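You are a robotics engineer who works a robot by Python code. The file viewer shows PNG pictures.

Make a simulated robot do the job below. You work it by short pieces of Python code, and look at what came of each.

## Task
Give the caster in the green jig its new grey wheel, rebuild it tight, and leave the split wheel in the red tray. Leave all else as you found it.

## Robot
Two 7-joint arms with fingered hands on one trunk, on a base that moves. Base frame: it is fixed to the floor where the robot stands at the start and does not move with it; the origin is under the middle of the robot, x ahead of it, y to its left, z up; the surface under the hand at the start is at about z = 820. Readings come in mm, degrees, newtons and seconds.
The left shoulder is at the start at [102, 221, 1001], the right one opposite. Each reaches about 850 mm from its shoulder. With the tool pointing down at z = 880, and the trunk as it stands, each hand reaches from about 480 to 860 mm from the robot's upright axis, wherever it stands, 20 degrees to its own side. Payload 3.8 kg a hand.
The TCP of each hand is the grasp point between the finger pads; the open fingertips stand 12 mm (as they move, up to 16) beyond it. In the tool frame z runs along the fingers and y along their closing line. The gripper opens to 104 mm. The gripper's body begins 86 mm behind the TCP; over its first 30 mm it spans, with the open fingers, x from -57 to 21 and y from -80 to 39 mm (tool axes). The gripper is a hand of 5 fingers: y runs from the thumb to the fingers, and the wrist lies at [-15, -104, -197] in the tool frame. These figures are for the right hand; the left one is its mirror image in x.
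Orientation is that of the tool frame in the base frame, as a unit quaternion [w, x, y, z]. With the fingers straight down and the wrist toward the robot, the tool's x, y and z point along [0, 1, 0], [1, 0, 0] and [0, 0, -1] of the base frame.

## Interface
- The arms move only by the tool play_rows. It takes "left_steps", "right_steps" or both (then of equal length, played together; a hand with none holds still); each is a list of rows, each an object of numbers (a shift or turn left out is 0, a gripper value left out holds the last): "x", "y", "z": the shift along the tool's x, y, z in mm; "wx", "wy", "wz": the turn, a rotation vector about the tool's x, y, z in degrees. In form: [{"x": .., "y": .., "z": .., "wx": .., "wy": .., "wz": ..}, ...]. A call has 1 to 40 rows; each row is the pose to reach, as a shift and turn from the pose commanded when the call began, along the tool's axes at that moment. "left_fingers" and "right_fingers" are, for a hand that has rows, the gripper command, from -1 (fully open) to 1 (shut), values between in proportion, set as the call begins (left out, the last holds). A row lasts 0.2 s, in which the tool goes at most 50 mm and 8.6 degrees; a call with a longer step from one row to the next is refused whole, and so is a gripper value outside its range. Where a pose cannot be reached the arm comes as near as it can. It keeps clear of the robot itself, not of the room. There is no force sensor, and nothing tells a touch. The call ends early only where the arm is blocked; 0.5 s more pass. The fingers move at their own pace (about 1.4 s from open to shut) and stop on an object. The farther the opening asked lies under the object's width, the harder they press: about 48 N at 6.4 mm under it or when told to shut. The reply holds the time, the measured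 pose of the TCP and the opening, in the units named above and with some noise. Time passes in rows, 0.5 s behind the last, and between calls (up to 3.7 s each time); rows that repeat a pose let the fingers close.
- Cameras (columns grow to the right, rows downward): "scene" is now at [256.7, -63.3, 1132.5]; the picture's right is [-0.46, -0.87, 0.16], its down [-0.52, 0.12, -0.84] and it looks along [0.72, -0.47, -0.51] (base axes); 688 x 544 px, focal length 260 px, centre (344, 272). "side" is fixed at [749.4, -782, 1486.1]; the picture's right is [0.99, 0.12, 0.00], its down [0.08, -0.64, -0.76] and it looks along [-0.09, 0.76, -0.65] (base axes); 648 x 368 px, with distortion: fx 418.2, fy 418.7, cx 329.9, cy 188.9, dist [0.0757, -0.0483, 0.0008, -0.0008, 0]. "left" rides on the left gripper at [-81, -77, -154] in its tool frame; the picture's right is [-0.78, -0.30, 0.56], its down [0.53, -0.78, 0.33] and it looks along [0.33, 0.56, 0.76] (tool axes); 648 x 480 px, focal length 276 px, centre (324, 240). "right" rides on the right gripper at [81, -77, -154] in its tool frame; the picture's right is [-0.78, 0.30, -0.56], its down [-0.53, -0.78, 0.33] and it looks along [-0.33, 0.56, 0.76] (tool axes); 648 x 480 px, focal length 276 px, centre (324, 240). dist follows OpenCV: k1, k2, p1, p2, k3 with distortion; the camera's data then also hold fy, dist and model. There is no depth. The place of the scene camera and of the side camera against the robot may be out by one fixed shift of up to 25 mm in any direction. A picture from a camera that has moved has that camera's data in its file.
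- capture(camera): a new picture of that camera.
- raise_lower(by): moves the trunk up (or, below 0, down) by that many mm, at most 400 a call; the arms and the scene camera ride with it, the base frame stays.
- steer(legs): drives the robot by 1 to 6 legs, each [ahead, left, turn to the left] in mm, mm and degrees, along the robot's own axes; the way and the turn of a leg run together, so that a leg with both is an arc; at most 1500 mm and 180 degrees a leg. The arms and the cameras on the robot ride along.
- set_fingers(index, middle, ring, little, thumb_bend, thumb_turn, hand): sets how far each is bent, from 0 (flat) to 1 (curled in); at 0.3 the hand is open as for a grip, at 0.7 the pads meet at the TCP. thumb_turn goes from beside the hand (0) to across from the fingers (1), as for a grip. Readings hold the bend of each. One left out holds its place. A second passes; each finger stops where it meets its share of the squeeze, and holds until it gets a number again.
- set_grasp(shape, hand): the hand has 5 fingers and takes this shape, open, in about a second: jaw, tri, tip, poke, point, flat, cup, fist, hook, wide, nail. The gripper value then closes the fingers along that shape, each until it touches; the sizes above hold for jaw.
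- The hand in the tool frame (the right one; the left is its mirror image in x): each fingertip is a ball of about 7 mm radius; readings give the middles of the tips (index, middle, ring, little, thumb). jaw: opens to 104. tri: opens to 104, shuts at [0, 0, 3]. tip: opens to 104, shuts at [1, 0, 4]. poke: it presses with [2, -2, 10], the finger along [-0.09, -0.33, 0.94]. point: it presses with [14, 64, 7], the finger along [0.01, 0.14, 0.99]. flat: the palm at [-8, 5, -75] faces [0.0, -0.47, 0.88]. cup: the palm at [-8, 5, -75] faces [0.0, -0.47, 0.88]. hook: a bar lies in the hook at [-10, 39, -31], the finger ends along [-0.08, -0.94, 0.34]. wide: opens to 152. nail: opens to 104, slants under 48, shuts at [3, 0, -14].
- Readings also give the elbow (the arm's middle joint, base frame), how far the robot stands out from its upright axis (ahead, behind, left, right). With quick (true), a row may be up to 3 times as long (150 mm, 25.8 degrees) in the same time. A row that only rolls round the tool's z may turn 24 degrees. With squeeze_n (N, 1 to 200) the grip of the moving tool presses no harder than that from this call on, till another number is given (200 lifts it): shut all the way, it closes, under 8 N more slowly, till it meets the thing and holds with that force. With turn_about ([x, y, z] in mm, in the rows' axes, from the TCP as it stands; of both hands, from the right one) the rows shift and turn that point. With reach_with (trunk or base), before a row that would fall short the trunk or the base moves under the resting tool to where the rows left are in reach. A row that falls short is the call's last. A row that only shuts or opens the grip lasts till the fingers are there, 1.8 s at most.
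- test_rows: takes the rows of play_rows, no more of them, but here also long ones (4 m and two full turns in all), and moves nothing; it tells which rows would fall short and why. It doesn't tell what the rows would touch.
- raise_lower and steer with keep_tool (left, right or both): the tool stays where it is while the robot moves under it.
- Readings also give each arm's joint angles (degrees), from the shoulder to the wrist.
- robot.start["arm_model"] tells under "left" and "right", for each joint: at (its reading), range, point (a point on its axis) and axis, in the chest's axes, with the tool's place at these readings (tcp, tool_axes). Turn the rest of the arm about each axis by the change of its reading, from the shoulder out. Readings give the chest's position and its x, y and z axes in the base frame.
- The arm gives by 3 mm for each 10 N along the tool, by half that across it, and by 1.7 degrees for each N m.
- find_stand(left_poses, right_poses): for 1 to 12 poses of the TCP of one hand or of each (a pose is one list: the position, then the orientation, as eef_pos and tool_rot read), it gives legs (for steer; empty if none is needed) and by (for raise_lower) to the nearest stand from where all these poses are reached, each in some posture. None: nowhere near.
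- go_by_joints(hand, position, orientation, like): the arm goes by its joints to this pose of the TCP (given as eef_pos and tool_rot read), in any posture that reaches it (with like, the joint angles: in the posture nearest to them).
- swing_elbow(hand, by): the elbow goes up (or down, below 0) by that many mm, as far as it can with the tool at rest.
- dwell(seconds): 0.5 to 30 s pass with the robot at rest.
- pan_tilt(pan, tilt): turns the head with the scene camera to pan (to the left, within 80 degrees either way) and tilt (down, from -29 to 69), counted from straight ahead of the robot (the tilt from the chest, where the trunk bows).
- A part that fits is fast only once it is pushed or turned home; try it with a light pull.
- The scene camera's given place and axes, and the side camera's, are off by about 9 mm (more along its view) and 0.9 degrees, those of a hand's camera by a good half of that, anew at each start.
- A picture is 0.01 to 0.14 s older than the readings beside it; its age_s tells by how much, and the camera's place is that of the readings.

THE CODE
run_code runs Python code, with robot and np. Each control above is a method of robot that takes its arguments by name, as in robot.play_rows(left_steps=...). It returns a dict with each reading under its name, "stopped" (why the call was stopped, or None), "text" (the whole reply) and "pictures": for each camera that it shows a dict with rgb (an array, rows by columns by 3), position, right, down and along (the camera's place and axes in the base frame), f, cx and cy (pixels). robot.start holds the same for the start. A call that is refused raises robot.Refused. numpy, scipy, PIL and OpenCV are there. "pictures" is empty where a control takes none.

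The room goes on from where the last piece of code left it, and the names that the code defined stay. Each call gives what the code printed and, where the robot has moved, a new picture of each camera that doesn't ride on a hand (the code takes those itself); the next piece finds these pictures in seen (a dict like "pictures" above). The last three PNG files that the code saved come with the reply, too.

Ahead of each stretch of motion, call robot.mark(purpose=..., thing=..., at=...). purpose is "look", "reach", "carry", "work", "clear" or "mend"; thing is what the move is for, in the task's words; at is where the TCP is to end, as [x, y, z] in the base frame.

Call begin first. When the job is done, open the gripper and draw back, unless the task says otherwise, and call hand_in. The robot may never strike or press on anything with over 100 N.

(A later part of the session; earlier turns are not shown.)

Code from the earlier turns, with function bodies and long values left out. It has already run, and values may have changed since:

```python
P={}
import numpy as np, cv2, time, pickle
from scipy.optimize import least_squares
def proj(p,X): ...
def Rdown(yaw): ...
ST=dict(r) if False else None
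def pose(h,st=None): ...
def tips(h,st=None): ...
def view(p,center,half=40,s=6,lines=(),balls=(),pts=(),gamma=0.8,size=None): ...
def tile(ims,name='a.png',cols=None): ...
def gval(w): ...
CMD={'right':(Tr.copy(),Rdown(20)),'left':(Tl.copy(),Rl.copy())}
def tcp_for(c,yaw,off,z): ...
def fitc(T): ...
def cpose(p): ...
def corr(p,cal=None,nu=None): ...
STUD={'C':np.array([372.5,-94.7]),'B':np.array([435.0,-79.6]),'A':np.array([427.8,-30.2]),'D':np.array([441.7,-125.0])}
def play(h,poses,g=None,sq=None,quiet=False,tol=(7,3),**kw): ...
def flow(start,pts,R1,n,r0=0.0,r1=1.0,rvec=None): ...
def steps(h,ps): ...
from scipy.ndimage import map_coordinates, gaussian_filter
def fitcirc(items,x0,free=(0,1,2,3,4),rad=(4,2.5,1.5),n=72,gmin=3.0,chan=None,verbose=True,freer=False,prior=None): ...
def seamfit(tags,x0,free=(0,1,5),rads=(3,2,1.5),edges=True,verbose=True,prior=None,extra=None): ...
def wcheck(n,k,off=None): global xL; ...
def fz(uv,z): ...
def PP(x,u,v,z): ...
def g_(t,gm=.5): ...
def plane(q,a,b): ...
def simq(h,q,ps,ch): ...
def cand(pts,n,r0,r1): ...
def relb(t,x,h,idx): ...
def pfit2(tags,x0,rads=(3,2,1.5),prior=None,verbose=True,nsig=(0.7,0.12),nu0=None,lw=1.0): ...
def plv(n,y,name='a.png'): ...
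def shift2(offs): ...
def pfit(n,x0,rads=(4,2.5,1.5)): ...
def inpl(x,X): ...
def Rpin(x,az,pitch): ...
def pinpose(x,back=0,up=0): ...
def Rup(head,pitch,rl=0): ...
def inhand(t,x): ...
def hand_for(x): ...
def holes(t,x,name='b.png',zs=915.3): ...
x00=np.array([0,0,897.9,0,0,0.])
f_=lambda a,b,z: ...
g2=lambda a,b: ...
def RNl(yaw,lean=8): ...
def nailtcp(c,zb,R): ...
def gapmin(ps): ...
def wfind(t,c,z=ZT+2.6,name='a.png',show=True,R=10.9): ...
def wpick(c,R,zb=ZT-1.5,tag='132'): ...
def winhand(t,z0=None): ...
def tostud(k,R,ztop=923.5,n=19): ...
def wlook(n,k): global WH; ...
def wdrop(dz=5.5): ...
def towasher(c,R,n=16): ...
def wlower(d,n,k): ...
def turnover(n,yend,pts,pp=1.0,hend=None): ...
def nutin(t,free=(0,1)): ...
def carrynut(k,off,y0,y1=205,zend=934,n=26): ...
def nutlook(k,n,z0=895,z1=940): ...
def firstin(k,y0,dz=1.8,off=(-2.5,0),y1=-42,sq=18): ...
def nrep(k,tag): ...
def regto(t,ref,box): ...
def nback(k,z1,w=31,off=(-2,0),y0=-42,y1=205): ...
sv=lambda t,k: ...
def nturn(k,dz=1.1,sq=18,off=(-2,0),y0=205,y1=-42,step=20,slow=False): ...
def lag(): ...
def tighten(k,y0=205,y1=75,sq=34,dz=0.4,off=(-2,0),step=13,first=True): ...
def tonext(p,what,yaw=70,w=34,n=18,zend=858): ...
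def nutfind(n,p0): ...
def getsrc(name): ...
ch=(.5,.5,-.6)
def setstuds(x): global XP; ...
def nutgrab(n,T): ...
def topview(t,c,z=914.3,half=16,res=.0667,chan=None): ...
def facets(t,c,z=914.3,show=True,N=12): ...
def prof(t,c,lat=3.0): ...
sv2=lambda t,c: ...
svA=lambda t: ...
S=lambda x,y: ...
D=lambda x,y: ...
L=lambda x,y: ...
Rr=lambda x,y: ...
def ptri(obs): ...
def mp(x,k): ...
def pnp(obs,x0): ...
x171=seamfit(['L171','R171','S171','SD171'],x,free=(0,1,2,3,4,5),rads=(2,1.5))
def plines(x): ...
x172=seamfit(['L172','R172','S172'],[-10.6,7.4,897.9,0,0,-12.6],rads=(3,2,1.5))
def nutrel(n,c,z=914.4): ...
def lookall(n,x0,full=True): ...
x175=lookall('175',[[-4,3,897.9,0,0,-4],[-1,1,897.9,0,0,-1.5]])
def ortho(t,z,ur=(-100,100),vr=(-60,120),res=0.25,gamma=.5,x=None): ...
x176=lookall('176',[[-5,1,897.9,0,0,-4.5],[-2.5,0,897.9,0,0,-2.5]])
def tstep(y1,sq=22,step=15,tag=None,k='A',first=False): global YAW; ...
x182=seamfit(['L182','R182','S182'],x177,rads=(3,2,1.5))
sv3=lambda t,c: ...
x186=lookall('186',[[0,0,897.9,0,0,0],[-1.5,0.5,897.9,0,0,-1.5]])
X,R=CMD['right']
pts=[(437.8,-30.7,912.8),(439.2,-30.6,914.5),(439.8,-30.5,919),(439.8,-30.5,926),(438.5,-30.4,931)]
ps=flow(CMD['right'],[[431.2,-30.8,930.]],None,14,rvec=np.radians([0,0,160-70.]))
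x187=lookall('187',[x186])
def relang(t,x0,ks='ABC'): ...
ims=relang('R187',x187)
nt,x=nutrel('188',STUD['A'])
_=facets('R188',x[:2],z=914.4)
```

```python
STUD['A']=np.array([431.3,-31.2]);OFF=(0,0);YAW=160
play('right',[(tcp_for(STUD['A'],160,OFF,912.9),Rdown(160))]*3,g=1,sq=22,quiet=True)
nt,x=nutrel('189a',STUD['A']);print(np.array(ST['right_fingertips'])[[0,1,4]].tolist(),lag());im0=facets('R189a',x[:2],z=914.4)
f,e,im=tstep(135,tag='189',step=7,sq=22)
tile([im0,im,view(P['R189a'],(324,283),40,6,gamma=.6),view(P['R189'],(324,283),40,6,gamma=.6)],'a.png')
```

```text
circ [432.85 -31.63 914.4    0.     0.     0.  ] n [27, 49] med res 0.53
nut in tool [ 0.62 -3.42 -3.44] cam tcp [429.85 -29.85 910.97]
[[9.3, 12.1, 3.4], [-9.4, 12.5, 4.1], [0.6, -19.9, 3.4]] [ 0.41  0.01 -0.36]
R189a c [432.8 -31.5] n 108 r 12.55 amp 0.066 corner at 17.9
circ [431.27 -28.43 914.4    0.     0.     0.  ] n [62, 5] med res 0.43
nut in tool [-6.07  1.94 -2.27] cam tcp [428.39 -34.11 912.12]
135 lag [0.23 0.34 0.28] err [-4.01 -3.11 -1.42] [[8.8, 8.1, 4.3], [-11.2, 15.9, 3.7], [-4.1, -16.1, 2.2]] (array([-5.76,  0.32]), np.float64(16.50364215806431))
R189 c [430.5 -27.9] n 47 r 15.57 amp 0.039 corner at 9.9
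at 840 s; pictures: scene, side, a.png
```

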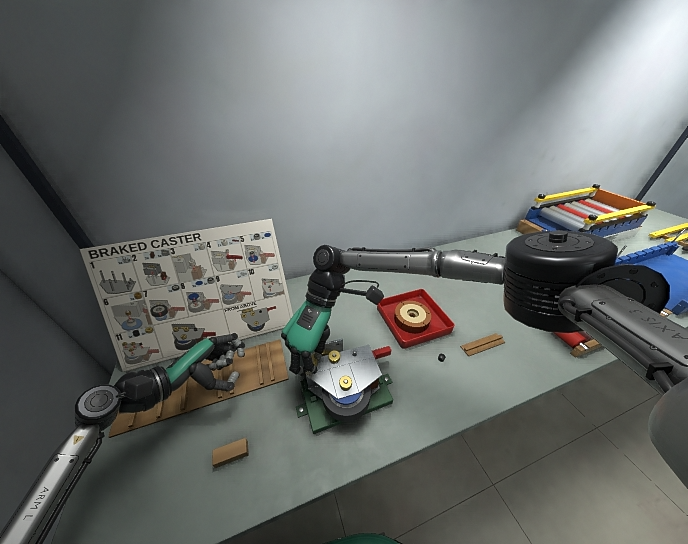

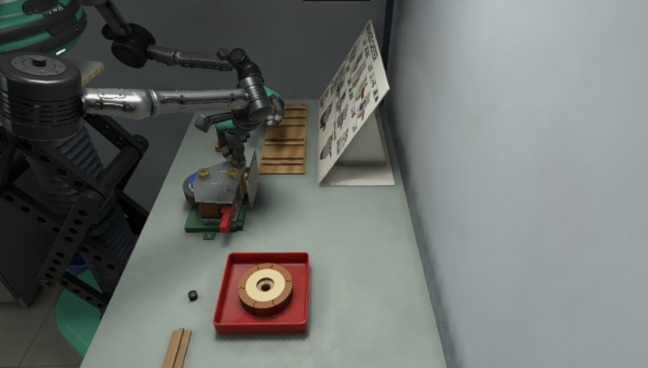

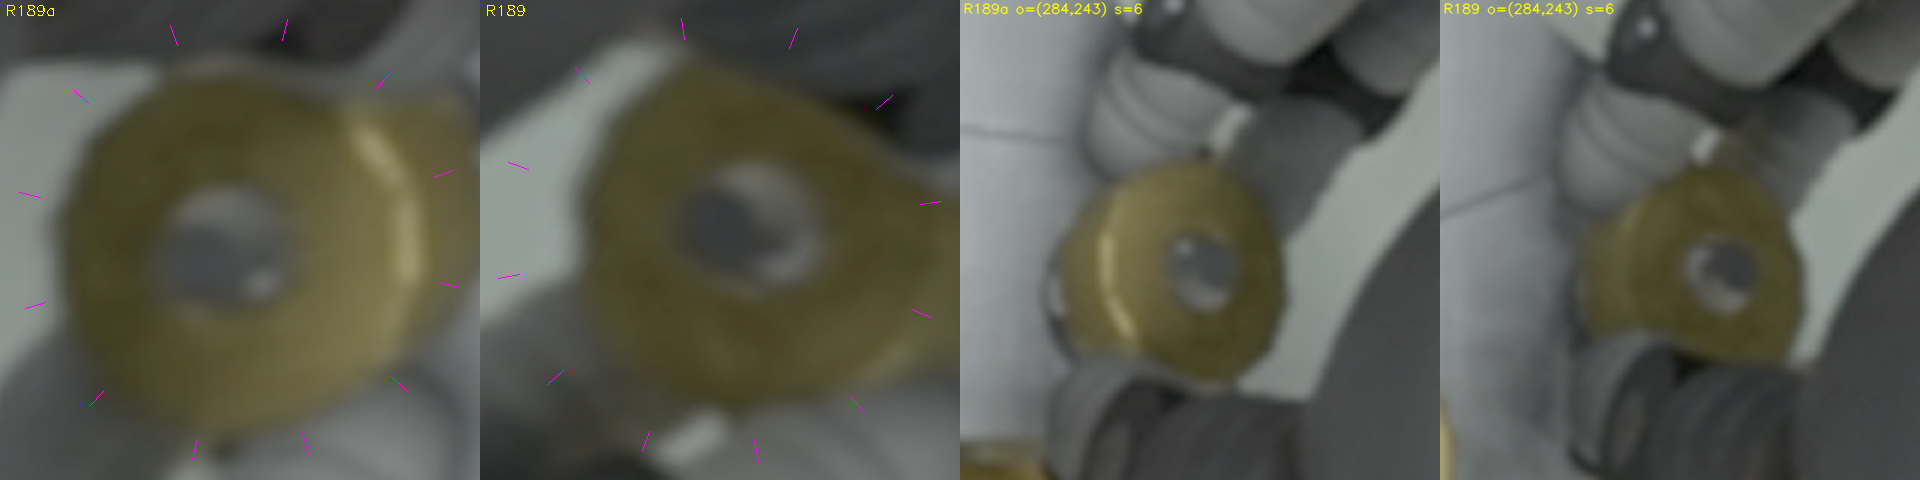

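```python
X,R=CMD['right']
play('right',[(X,R),(X,R),(X+[0,0,2],R),(X+[0,0,7],R),(X+[0,0,13],R),(X+[0,0,17],R)],g=gval(31))
x190=lookall('190',[x187],full=False)
ims=relang('R190',x190);tile(ims+[facets('R187',mp(x187,'A')[:2],z=914.4)],'b.png')
```

```text
right t 842.2 pos [429.2 -30.7 930.4] yaw 135.0 err [-2.1   0.5   0.58] [0.47 0.07 0.03] w 31.9 
plate ['L190', 'R190', 'S190'] [ -4.43   0.16 897.9    0.     0.    -3.18] n [19, 15, 9, 26, 16, 20, 14, 19, 19, 47, 41, 25, 1, 2, 27, 4, 19, 19, 38, 41, 25] med 0.41
{'A': [430.7, -29.0], 'B': [435.0, -78.3], 'C': [372.0, -90.3], 'D': [439.4, -124.4]}
R190 yaw -3.17 A:R190 c [430.5 -28.8] n 57 r 11.60 amp 0.125 corner at 26.0
B:R190 c [435.3 -79.1] n 180 r 12.02 amp 0.151 corner at 22.6
C:R190 c [372.2 -90.5] n 173 r 12.06 amp 0.140 corner at 13.8
R187 c [430.8 -28.3] n 101 r 13.00 amp 0.157 corner at 22.7
at 842 s; pictures: scene, side, a.png, c.png, b.png
```

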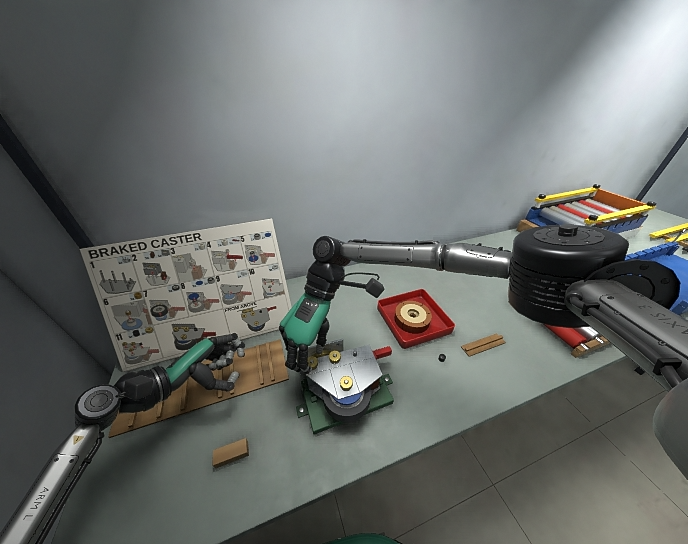

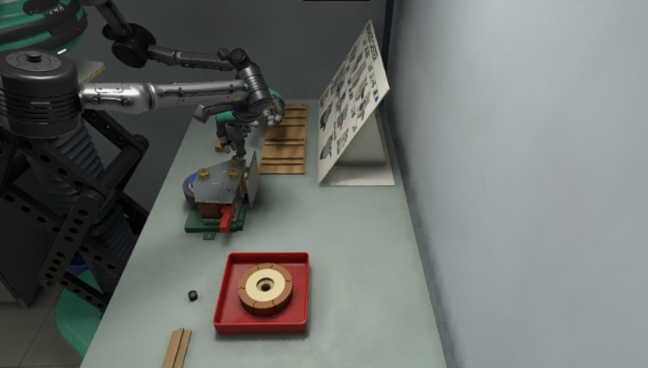

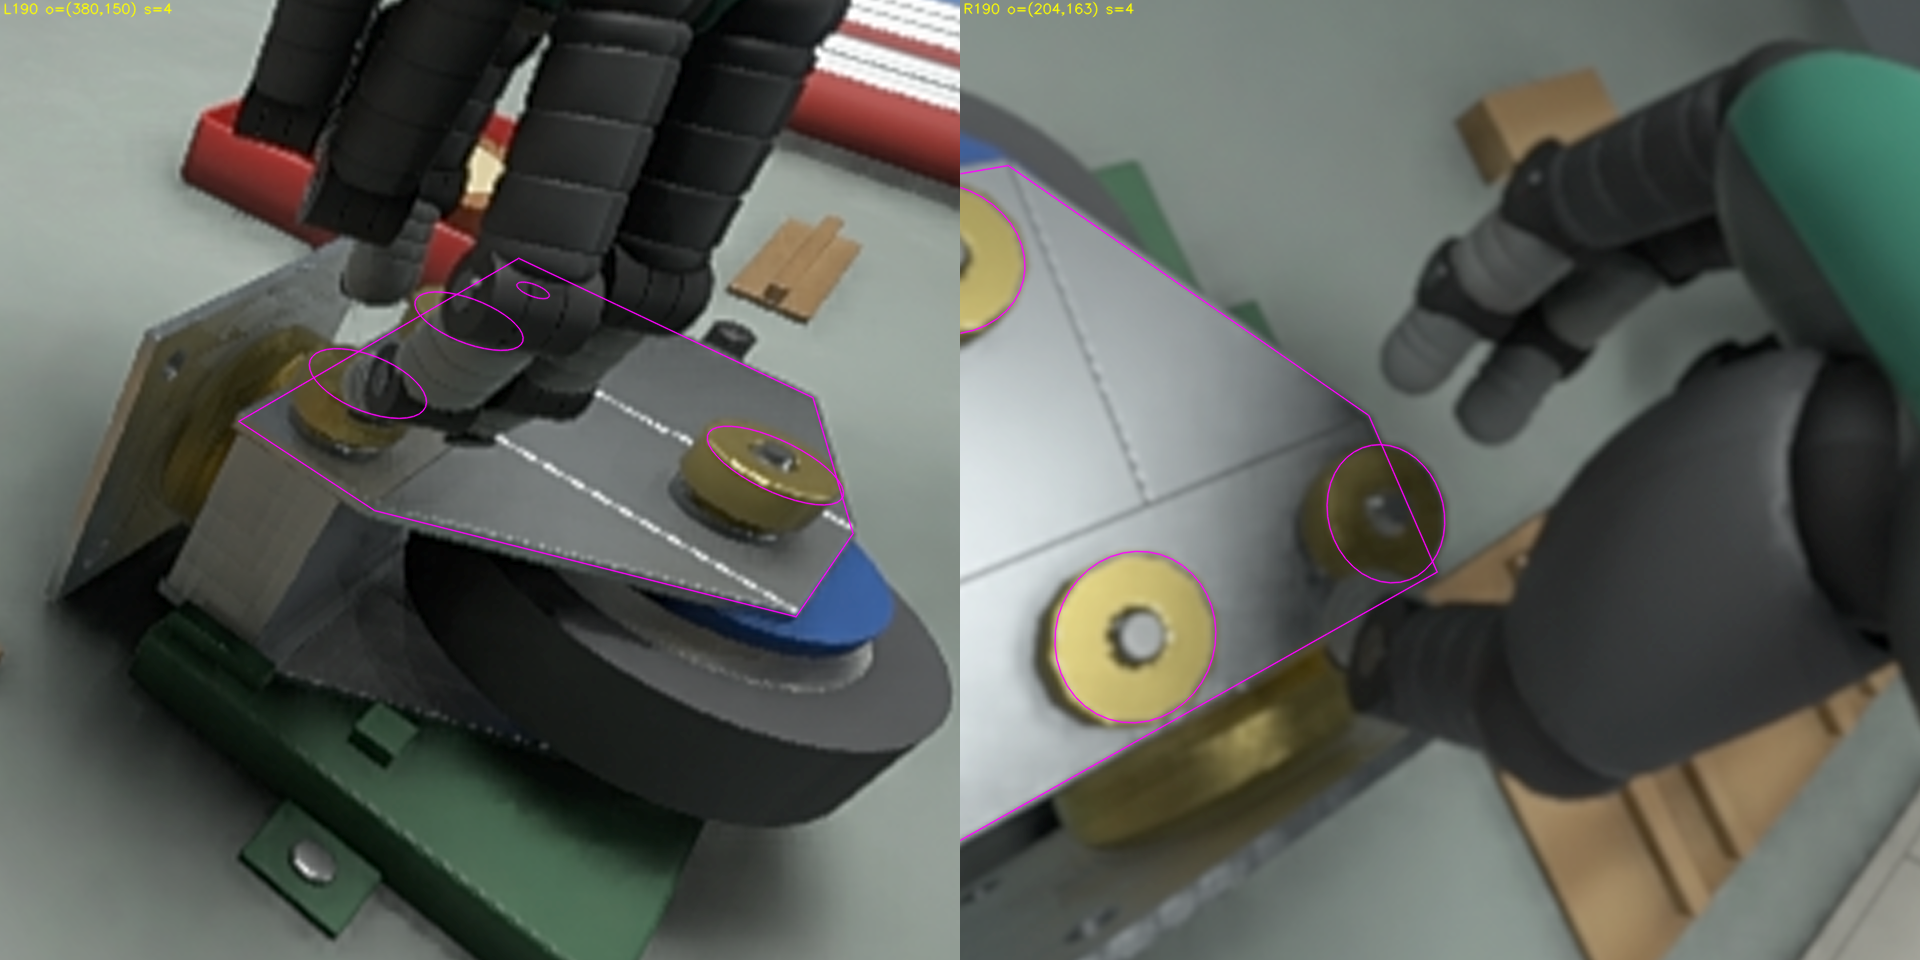

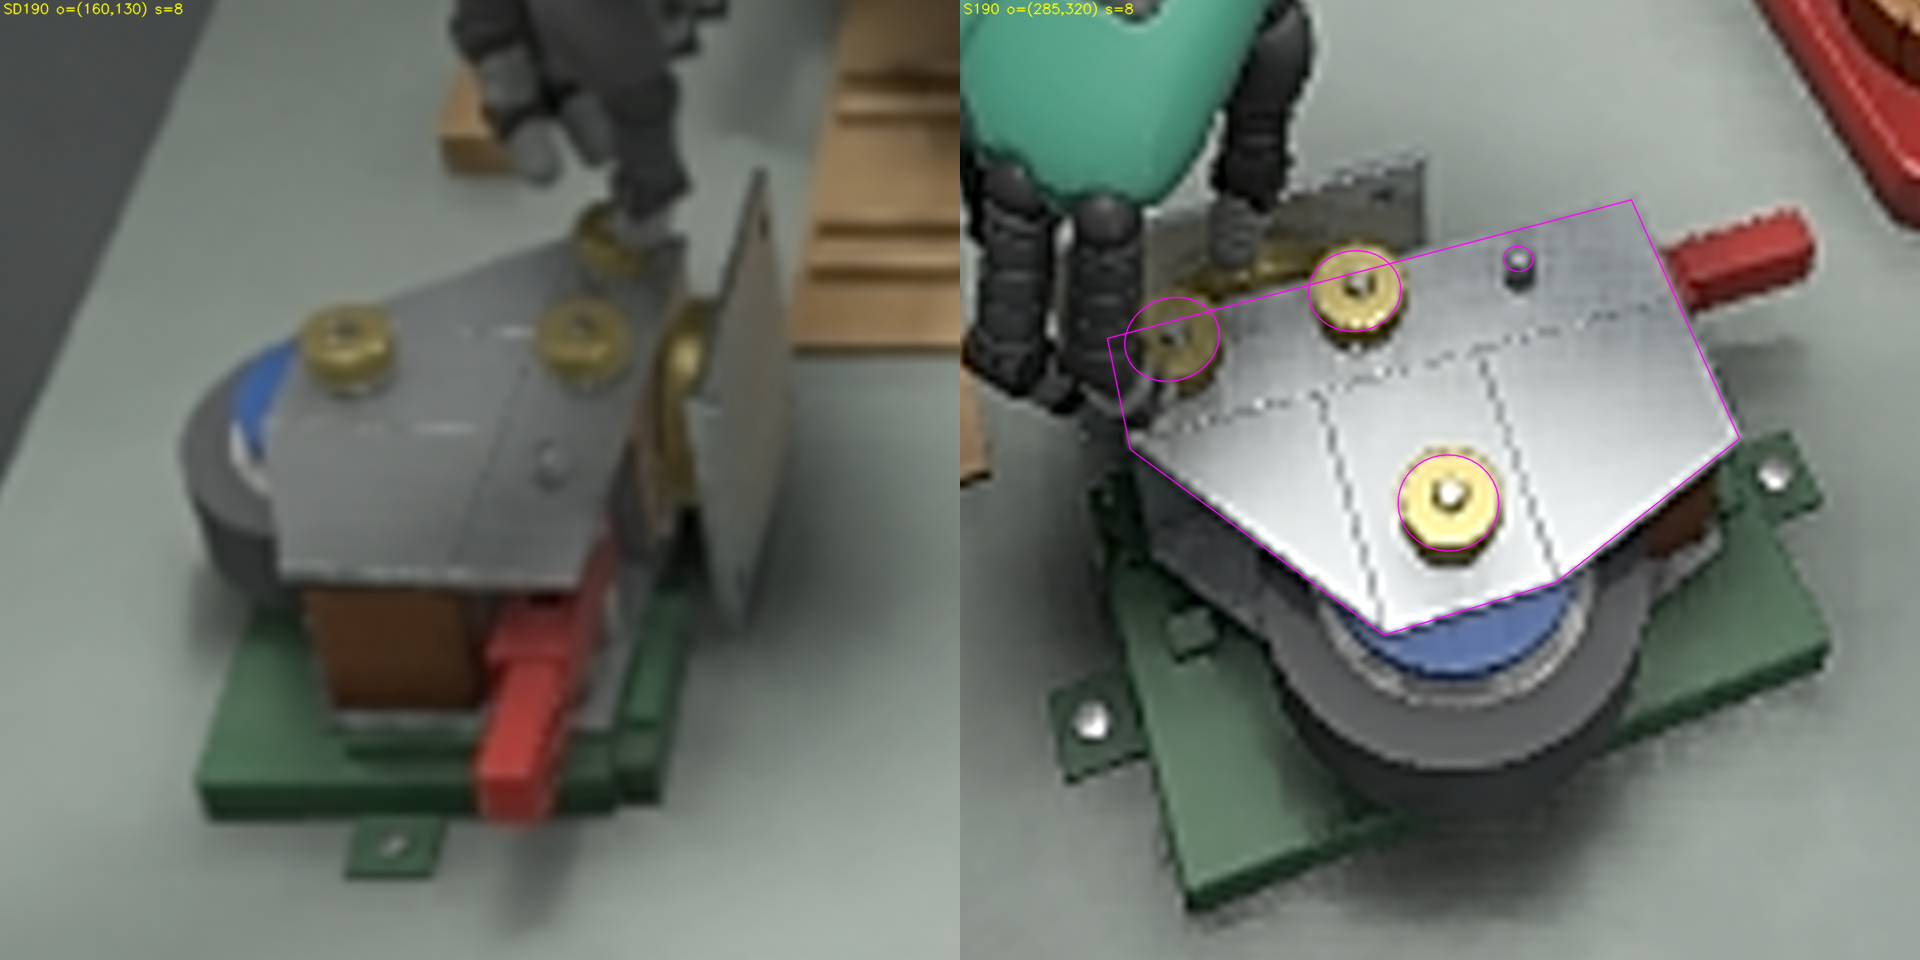

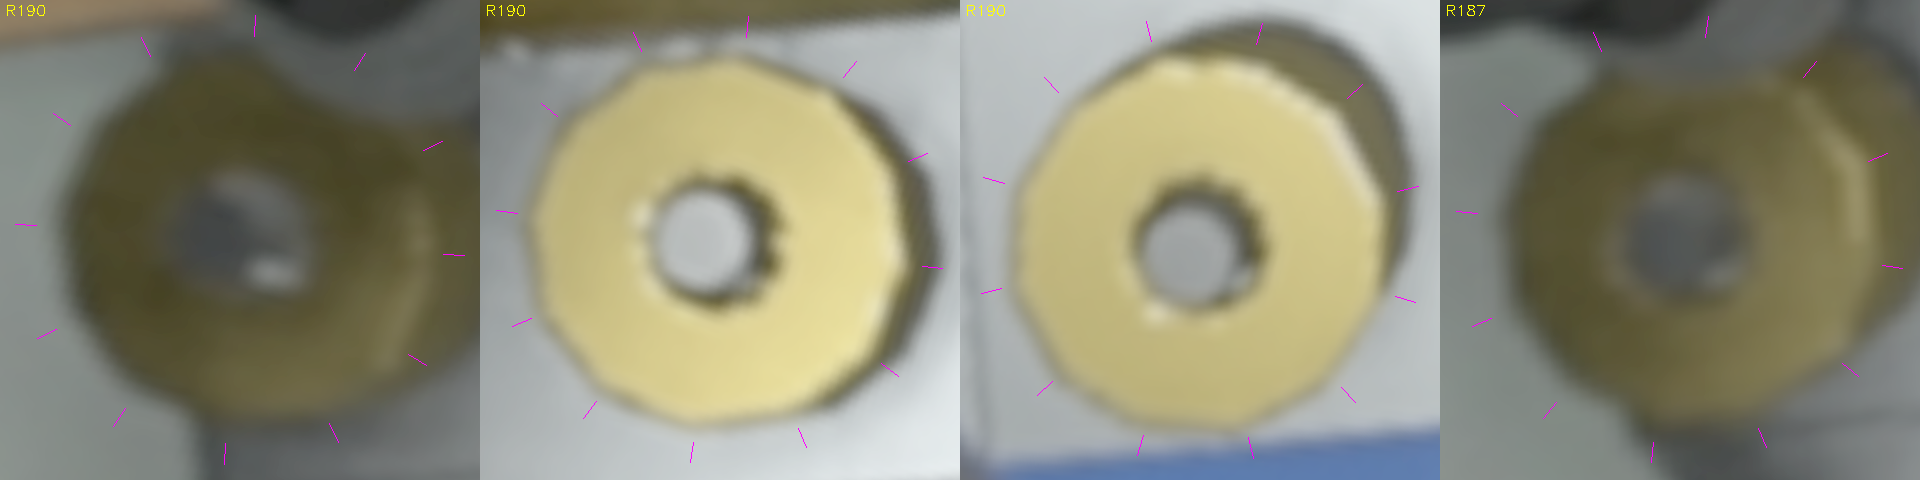

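```python
def poly(t,c,z=914.2,show=True):
    q=corr(P[t]);im=P[t]['rgb'].astype(float)
    x=fitcirc([(t,12.2,0,1),(t,3.4,0,-1)],[*c,z,0,0],free=(0,1),chan=ch,rad=(4,2.5,1.5),verbose=False,gmin=1.5)
    d=x[:2]-q['position'][:2];a0=np.arctan2(d[1],d[0])
    th=a0+np.radians(np.arange(-95,95.1,1.5));rr=np.arange(8.5,16,.05)
    pts=np.c_[(x[0]+np.cos(th)[:,None]*rr).ravel(),(x[1]+np.sin(th)[:,None]*rr).ravel(),np.full(len(th)*len(rr),z)]
    uv=proj(q,pts)-.5;V=np.stack([map_coordinates(np.log(im[...,k]+8),[uv[:,1],uv[:,0]],order=3).reshape(len(th),-1) for k in range(3)],-1)
    Y=(V[...,0]+V[...,1])/2-V[...,2];Bc=V[...,2]
    # blue channel step from nut (dark in blue) to background
    g=Bc[:,10:]-Bc[:,:-10];rm=rr[5:-5];m=(rm>10.6)&(rm<14.2);k=(g*m).argmax(1);ins=Y[np.arange(len(th)),np.clip(k+5-30,0,None)];st=g[np.arange(len(th)),k]
    r=np.array([ (lambda s:(rm[s]*np.maximum(g[i,s]-.5*st[i],0)).sum()/max(np.maximum(g[i,s]-.5*st[i],0).sum(),1e-9))(slice(max(k[i]-20,0),k[i]+21)) for i in range(len(th))])
    ok=(st>0.12)&(ins>0.6*np.percentile(Y[:,10],80))
    if ok.sum()<20:print(t,'few');return None,None
    def mod(p,ph):a=(th-ph)%(np.pi/6)-np.pi/12;return p[0]+12.4*np.cos(np.pi/12)/np.cos(a)*p[3]+12.12*(1-p[3])+p[1]*np.cos(th)+p[2]*np.sin(th)
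    C=[];phs=np.arange(0,30,1.)
    for ph in phs:
        s=least_squares(lambda p:np.r_[(mod([*p,.7],np.radians(ph))-r)[ok],p[0]*.7],[0,0,0],loss='cauchy',f_scale=.08);C.append(s.cost)
    C=np.array(C);b=phs[C.argmin()];print(t,'n',ok.sum(),'corner %.0f'%b,'contrast %.2f'%(C.min()/C.max()))
    o=topview(t,x[:2],z);o=np.ascontiguousarray((255*(o/255.)**.6).astype(np.uint8));cv2.putText(o,t+' %.0f'%b,(5,15),0,.5,(255,255,0),1)
    f=lambda R_,a:(int((16-R_*np.sin(a))/.0667),int((16-R_*np.cos(a))/.0667))
    for a in np.radians(b+np.arange(12)*30):cv2.line(o,f(13.6,a),f(15,a),(255,0,255),1)
    for a,r_ in zip(th[ok],r[ok]):cv2.circle(o,f(r_,a),1,(0,255,255),-1)
    return b,o
seq=[('R182',(439,-30.2)),('R183a',(439.2,-30.6)),('R183',(439.3,-31.7)),('R184',(437.2,-30.2)),('R185',(437.8,-29.8)),('R186',(429.7,-27.9)),('R187',(430.8,-28.3)),('R188',(431,-30.2)),('R189a',(432.8,-31.5)),('R189',(431,-28.2)),('R190',(430.5,-28.8)),('R190',(435.3,-79.1))]
ims=[poly(t,c)[1] for t,c in seq];tile([i for i in ims if i is not None],'a.png',cols=4)
```

```text
R182 n 111 corner 8 contrast 0.57
R183a n 91 corner 5 contrast 0.71
R183 n 103 corner 5 contrast 0.81
R184 n 127 corner 19 contrast 0.83
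R185 n 89 corner 15 contrast 0.78
R186 n 121 corner 23 contrast 0.93
R187 n 94 corner 17 contrast 0.61
R188 n 110 corner 24 contrast 0.62
R189a n 108 corner 26 contrast 0.64
R189 n 69 corner 19 contrast 0.79
R190 n 116 corner 17 contrast 0.58
R190 n 118 corner 22 contrast 0.47
at 842 s; pictures: a.png
```

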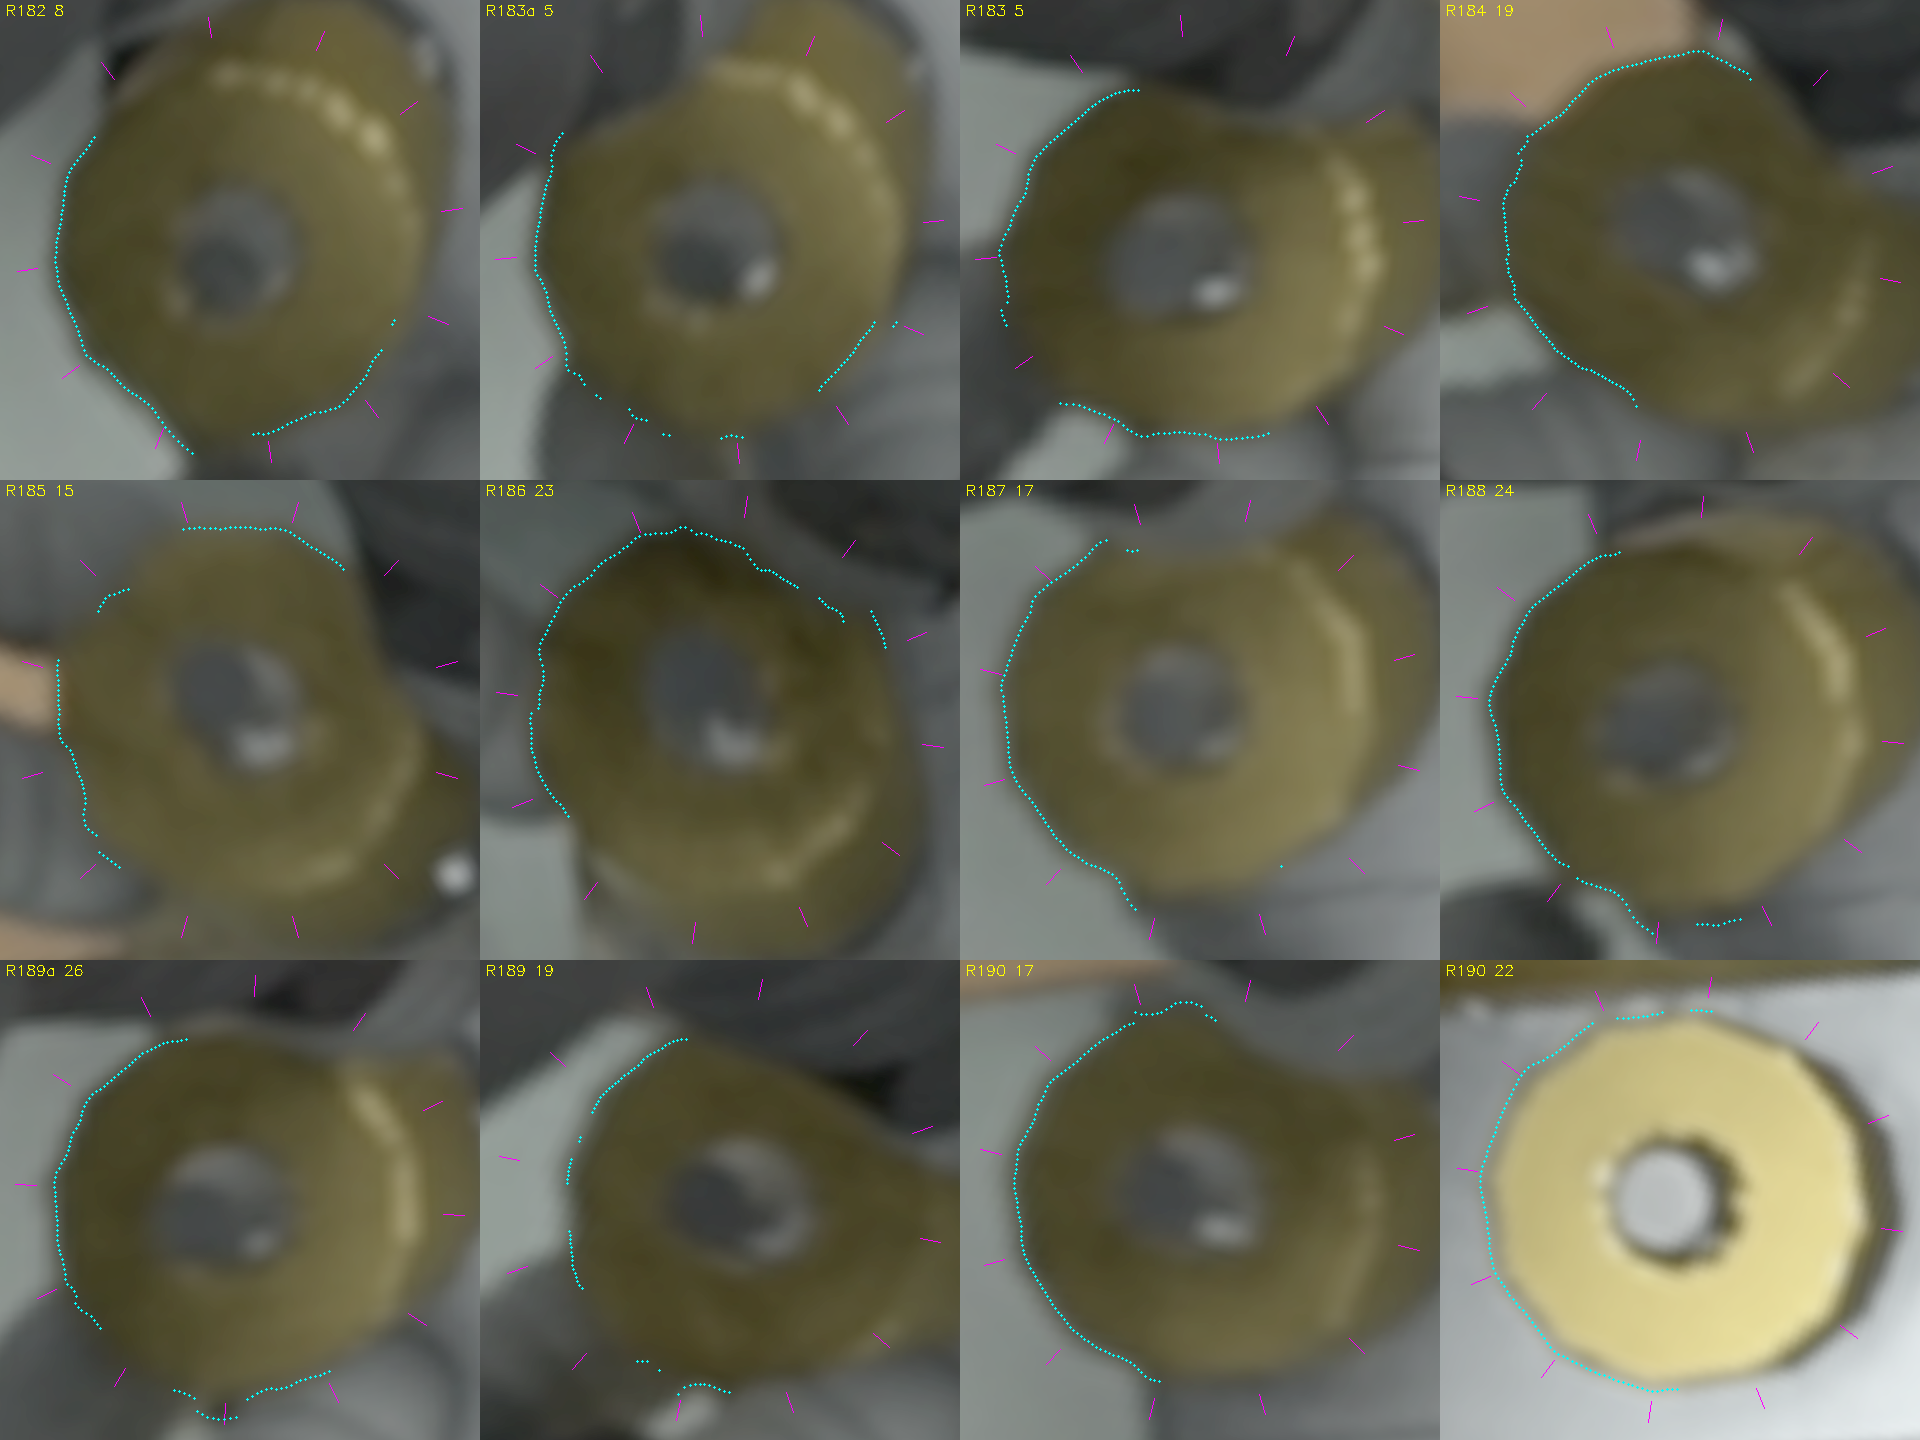

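```python
setstuds(x190);STUD['A']=np.array([430.9,-29.6])
ps=flow(CMD['right'],[[431.3,-30.4,928],[431.3,-30.4,913.2]],None,10,0,0.85,rvec=np.radians([0,0,195-135.]));print(steps('right',ps))
if steps('right',ps)[1]>8.5:ps=flow(CMD['right'],[[431.3,-30.4,928],[431.3,-30.4,913.2]],None,12,0,0.85,rvec=np.radians([0,0,195-135.]))
play('right',ps)
nt,x=nutrel('191',STUD['A']);b,o=poly('R191',x[:2]);_=facets('R191',x[:2],z=914.4)
print(gval(11.5),gval(31),np.array(ST['right_fingertips'])[[0,1,4]].tolist())
tile([view(P['R191'],(324,283),60,4,gamma=.6),o,_],'a.png')
```

```text
{'C': array([372. , -90.3]), 'B': array([435. , -78.3]), 'A': array([430.7, -29. ]), 'D': array([ 439.4, -124.4])}
(np.float64(3.0), np.float64(9.1))
right t 845.0 pos [429.1 -29.5 913.4] yaw -165.0 err [-2.2  0.9  0.2] [ 0.23  0.11 -0.05] w 31.9 
circ [430.47 -29.28 914.4    0.     0.     0.  ] n [47, 17] med res 0.25
nut in tool [-0.33  0.79 -1.23] cam tcp [431.32 -29.39 913.17]
R191 n 111 corner 18 contrast 0.69
R191 c [430.6 -29.3] n 67 r 14.44 amp 0.085 corner at 22.0
0.7788461538461539 0.40384615384615385 [[9.8, 22.8, 4.2], [-8.8, 21.8, 4.2], [0.3, -23.9, 3.3]]
at 845 s; pictures: scene, side, a.png
```

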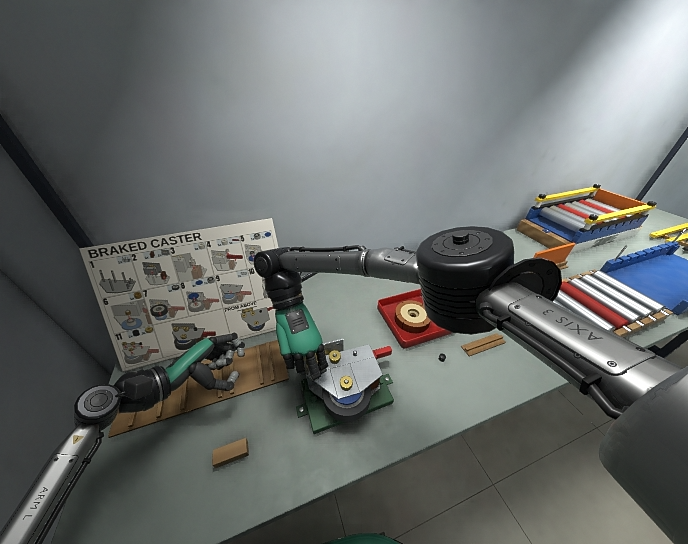

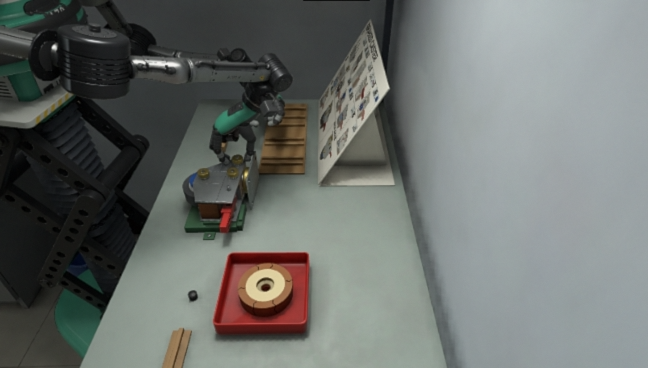

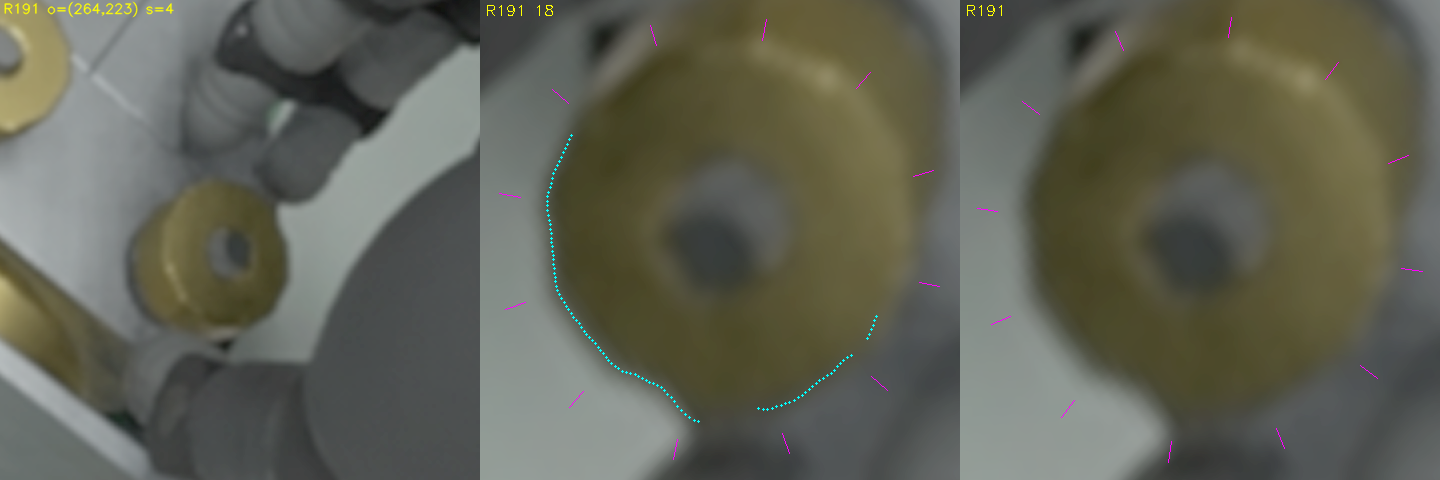

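```python
def poly2(t,c,z=914.2,thr=0.25):
    q=corr(P[t]);im=P[t]['rgb'].astype(float)
    x=fitcirc([(t,12.2,0,1),(t,3.4,0,-1)],[*c,z,0,0],free=(0,1),chan=ch,rad=(4,2.5,1.5),verbose=False,gmin=1.5)
    d=x[:2]-q['position'][:2];a0=np.arctan2(d[1],d[0])
    th=a0+np.radians(np.arange(-85,85.1,1.5));rr=np.arange(8.5,16,.05)
    pts=np.c_[(x[0]+np.cos(th)[:,None]*rr).ravel(),(x[1]+np.sin(th)[:,None]*rr).ravel(),np.full(len(th)*len(rr),z)]
    uv=proj(q,pts)-.5;V=np.stack([map_coordinates(im[...,k],[uv[:,1],uv[:,0]],order=3).reshape(len(th),-1) for k in range(3)],-1)
    Lg=np.log(V+8);Y=(Lg[...,0]+Lg[...,1])/2-Lg[...,2];Bc=V[...,2];n=np.arange(len(th))
    g=Bc[:,10:]-Bc[:,:-10];rm=rr[5:-5];m=(rm>10.6)&(rm<14.2);k=(g*m).argmax(1);ins=Y[n,np.clip(k-25,0,None)];st=g[n,k]
    r=np.array([(lambda s:(rm[s]*np.maximum(g[i,s]-.4*st[i],0)).sum()/max(np.maximum(g[i,s]-.4*st[i],0).sum(),1e-9))(slice(max(k[i]-25,0),k[i]+26)) for i in n])
    ok=(st>thr*st.max())&(st>3)&(ins>0.6*np.percentile(Y[:,10],80))
    E=np.c_[r*np.cos(th),r*np.sin(th)][ok];w=np.sqrt(st[ok]/st.max())
    def res(p,ph):
        a=np.radians(ph+15+30*np.arange(12));dd=(E-p[:2])@np.c_[np.cos(a),np.sin(a)].T;sm=np.log(np.exp((dd-12)/.12).sum(1))*.12+12
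        return np.r_[(sm-p[2])*w,(p[2]-12.1)*.5,p[:2]*.1]
    C=np.array([least_squares(res,[0,0,12.1],args=(ph,),loss='cauchy',f_scale=.06).cost for ph in range(30)]);b=int(C.argmin())
    o=topview(t,x[:2],z);o=np.ascontiguousarray((255*(o/255.)**.6).astype(np.uint8));cv2.putText(o,t+' %d (%.2f)'%(b,C.min()/C.max()),(5,15),0,.5,(255,255,0),1)
    p=least_squares(res,[0,0,12.1],args=(b,),loss='cauchy',f_scale=.06).x;f=lambda e:(int((16-e[1])/.0667),int((16-e[0])/.0667))
    a=np.radians(b+30*np.arange(12));cv2.polylines(o,[np.array([f(e) for e in p[:2]+(p[2]/np.cos(np.pi/12)+.5)*np.c_[np.cos(a),np.sin(a)]],np.int32)],True,(255,0,255),1)
    for e in E:cv2.circle(o,f(e),1,(0,255,255),-1)
    print(t,'n',ok.sum(),'corner',b,'contrast %.2f'%(C.min()/C.max()));return b,o
for t,c in seq+[('R191',(430.5,-29.3))]:poly2(t,c)
def sstep(y1,tag,k='A',shift=(0,0),dz=0.0):
    global YAW
    X,R=CMD['right'];n=int(np.ceil(abs(y1-YAW)/7));d=np.r_[shift,-dz]
    play('right',[(X+d*(i+1)/n,Rdown(YAW+(y1-YAW)*(i+1)/n)) for i in range(n)],quiet=True,tol=(12,3));YAW=y1
    return sinfo(tag,k)
def sinfo(tag,k):
    f=np.array(ST['right_fingertips'])[[0,1,4]];nt,x=nutrel(tag,STUD[k]);e=(pose('right')[0]+cpose(P['R'+tag])[0])/2-CMD['right'][0]
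    print('yaw',YAW,'lag',lag(),'err',e,f.tolist(),fitc(f),'w',ST['right_gripper_width']);b,o=poly2('R'+tag,x[:2]);return nt,f,o
YAW=195
play('right',[CMD['right']]*3,g=gval(11.5),sq=30,quiet=True);nt,f,o0=sinfo('192a','A')
nt,f,o1=sstep(181,'192b')
tile([o0,o1,view(P['R192b'],(324,283),40,6,gamma=.6)],'a.png')
```

```text
R182 n 93 corner 6 contrast 0.36
R183a n 50 corner 5 contrast 0.43
R183 n 85 corner 24 contrast 0.58
R184 n 82 corner 28 contrast 0.63
R185 n 82 corner 14 contrast 0.66
R186 n 103 corner 22 contrast 0.82
R187 n 85 corner 22 contrast 0.23
R188 n 93 corner 23 contrast 0.42
R189a n 75 corner 22 contrast 0.42
R189 n 48 corner 22 contrast 0.56
R190 n 108 corner 20 contrast 0.47
R190 n 111 corner 23 contrast 0.37
R191 n 88 corner 20 contrast 0.39
circ [432.43 -29.49 914.4    0.     0.     0.  ] n [29, 27] med res 0.42
nut in tool [ 1.08 -0.56 -1.78] cam tcp [431.61 -28.59 912.62]
yaw 195 lag [ 0.07  0.09 -0.05] err [ 0.35  0.66 -0.94] [[8.2, 12.9, 2.9], [-9.8, 13.4, 3.6], [0.6, -16.3, 2.3]] (array([-1.17, -0.25]), np.float64(16.147846404049773)) w 16.0
R192a n 56 corner 21 contrast 0.49
circ [431.73 -30.34 914.4    0.     0.     0.  ] n [30, 28] med res 0.48
nut in tool [-1.22 -1.29 -1.6 ] cam tcp [430.47 -31.58 912.79]
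yaw 181 lag [ 0.16 -0.32  0.05] err [-0.47 -1.54 -0.76] [[8.1, 12.7, 3.4], [-9.9, 14.8, 3.1], [-3.5, -16.1, 2.2]] (array([-2.48,  0.22]), np.float64(16.35642523648482)) w 15.1
R192b n 69 corner 20 contrast 0.47
at 847 s; pictures: scene, side, a.png
```

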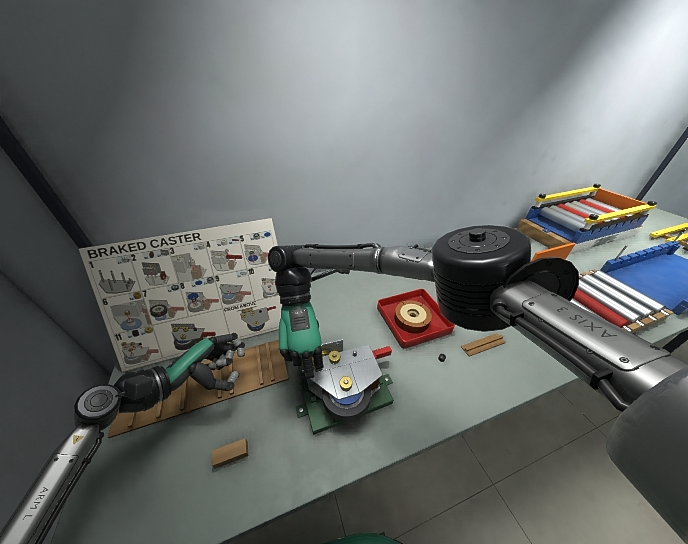

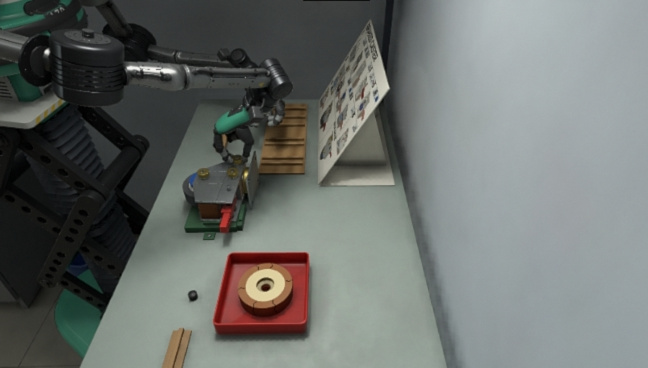

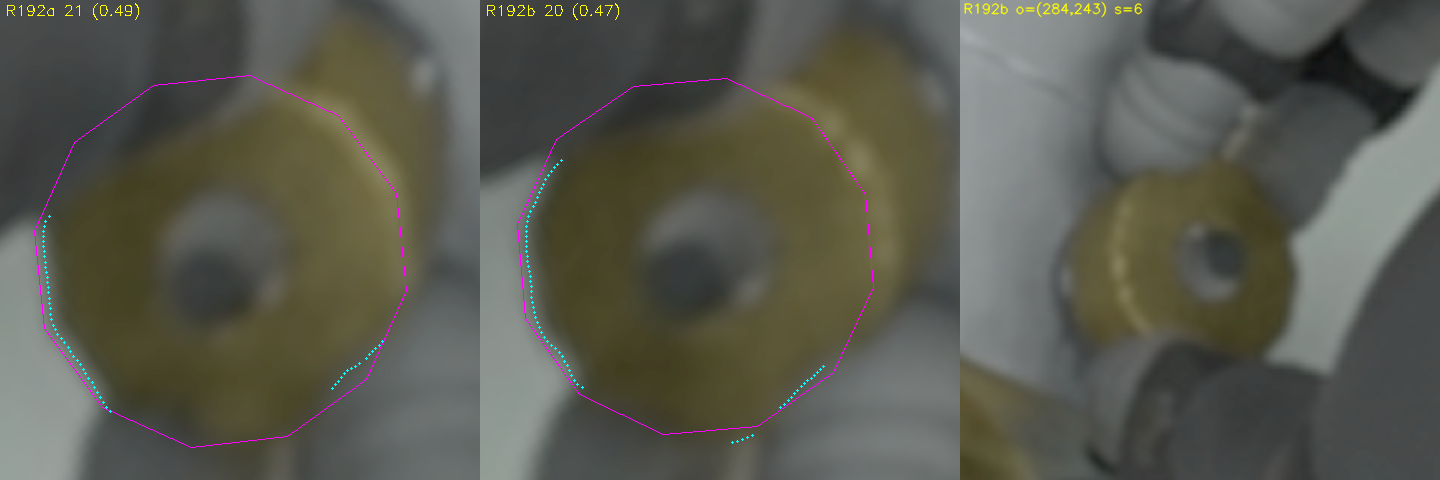

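```python
nt,f,o2=sstep(167,'192c',shift=(0.2,0.6))
tile([o1,o2,view(P['R192c'],(324,283),40,6,gamma=.6)],'a.png')
```

```text
circ [430.83 -31.73 914.4    0.     0.     0.  ] n [45, 23] med res 0.30
nut in tool [-0.18  0.37 -2.59] cam tcp [431.16 -31.98 911.81]
yaw 167 lag [ 0.05 -0.25  0.34] err [-0.37 -2.09 -1.29] [[8.5, 11.3, 3.4], [-9.9, 14.8, 3.1], [-4.6, -15.5, 2.6]] (array([-3.11,  0.37]), np.float64(15.943610596038926)) w 14.6
R192c n 49 corner 22 contrast 0.31
at 849 s; pictures: scene, side, a.png
```

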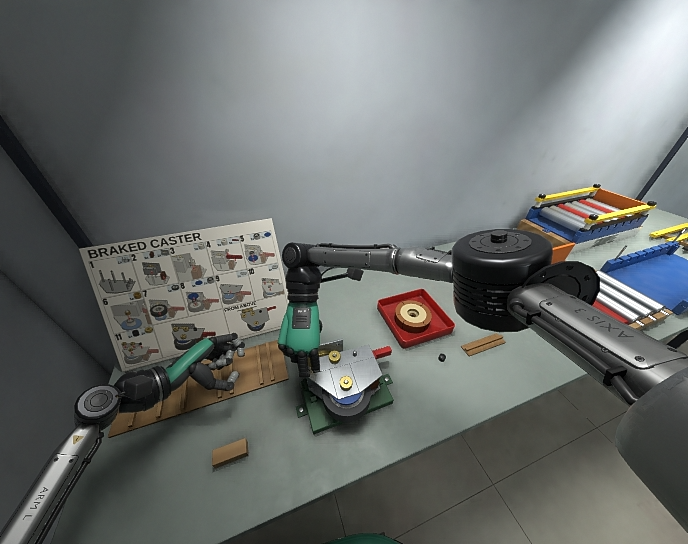

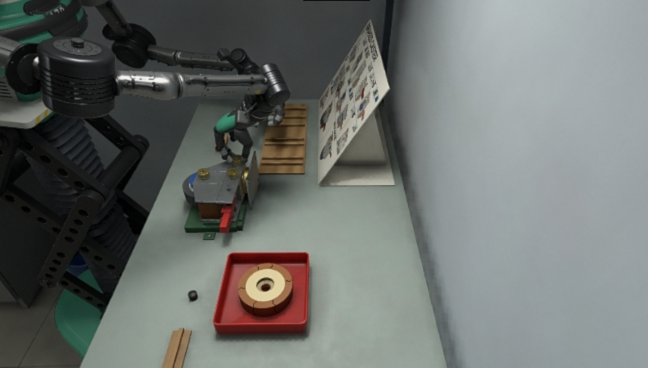

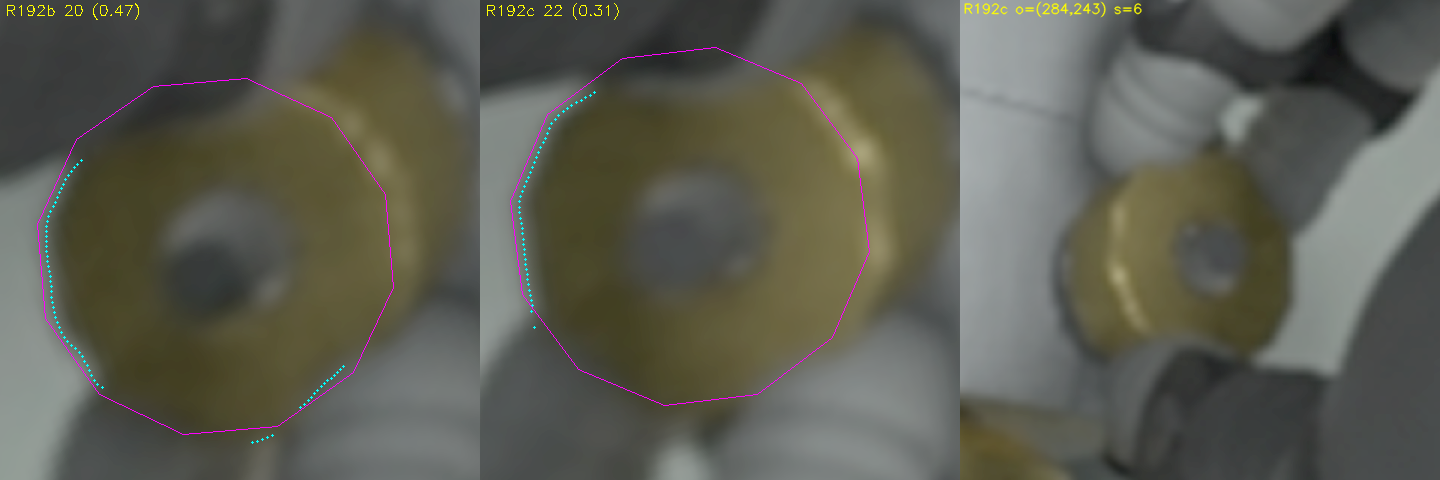

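```python
X,R=CMD['right']
play('right',[(X+[0.1,0.3,0],Rdown(165)),(X+[0.2,0.6,0],Rdown(160)),(X+[0.3,0.8,0],Rdown(153))],g=gval(8.4),sq=33,quiet=True,tol=(12,3));YAW=153
nt,f,o3=sinfo('192d','A')
tile([o2,o3,view(P['R192d'],(324,283),40,6,gamma=.6)],'a.png')
```

```text
circ [430.28 -30.47 914.4    0.     0.     0.  ] n [43, 33] med res 0.56
nut in tool [ 4.57 -0.64 -1.5 ] cam tcp [431.76 -26.09 912.94]
yaw 153 lag [ 0.34 -0.33  0.34] err [-0.27  2.46 -0.23] [[12.4, 12.1, 3.0], [-5.9, 13.3, 2.2], [-3.3, -15.8, 1.6]] (array([ 2.38, -0.63]), np.float64(16.20022272991132)) w 12.8
R192d n 67 corner 17 contrast 0.58
at 850 s; pictures: scene, side, a.png
```

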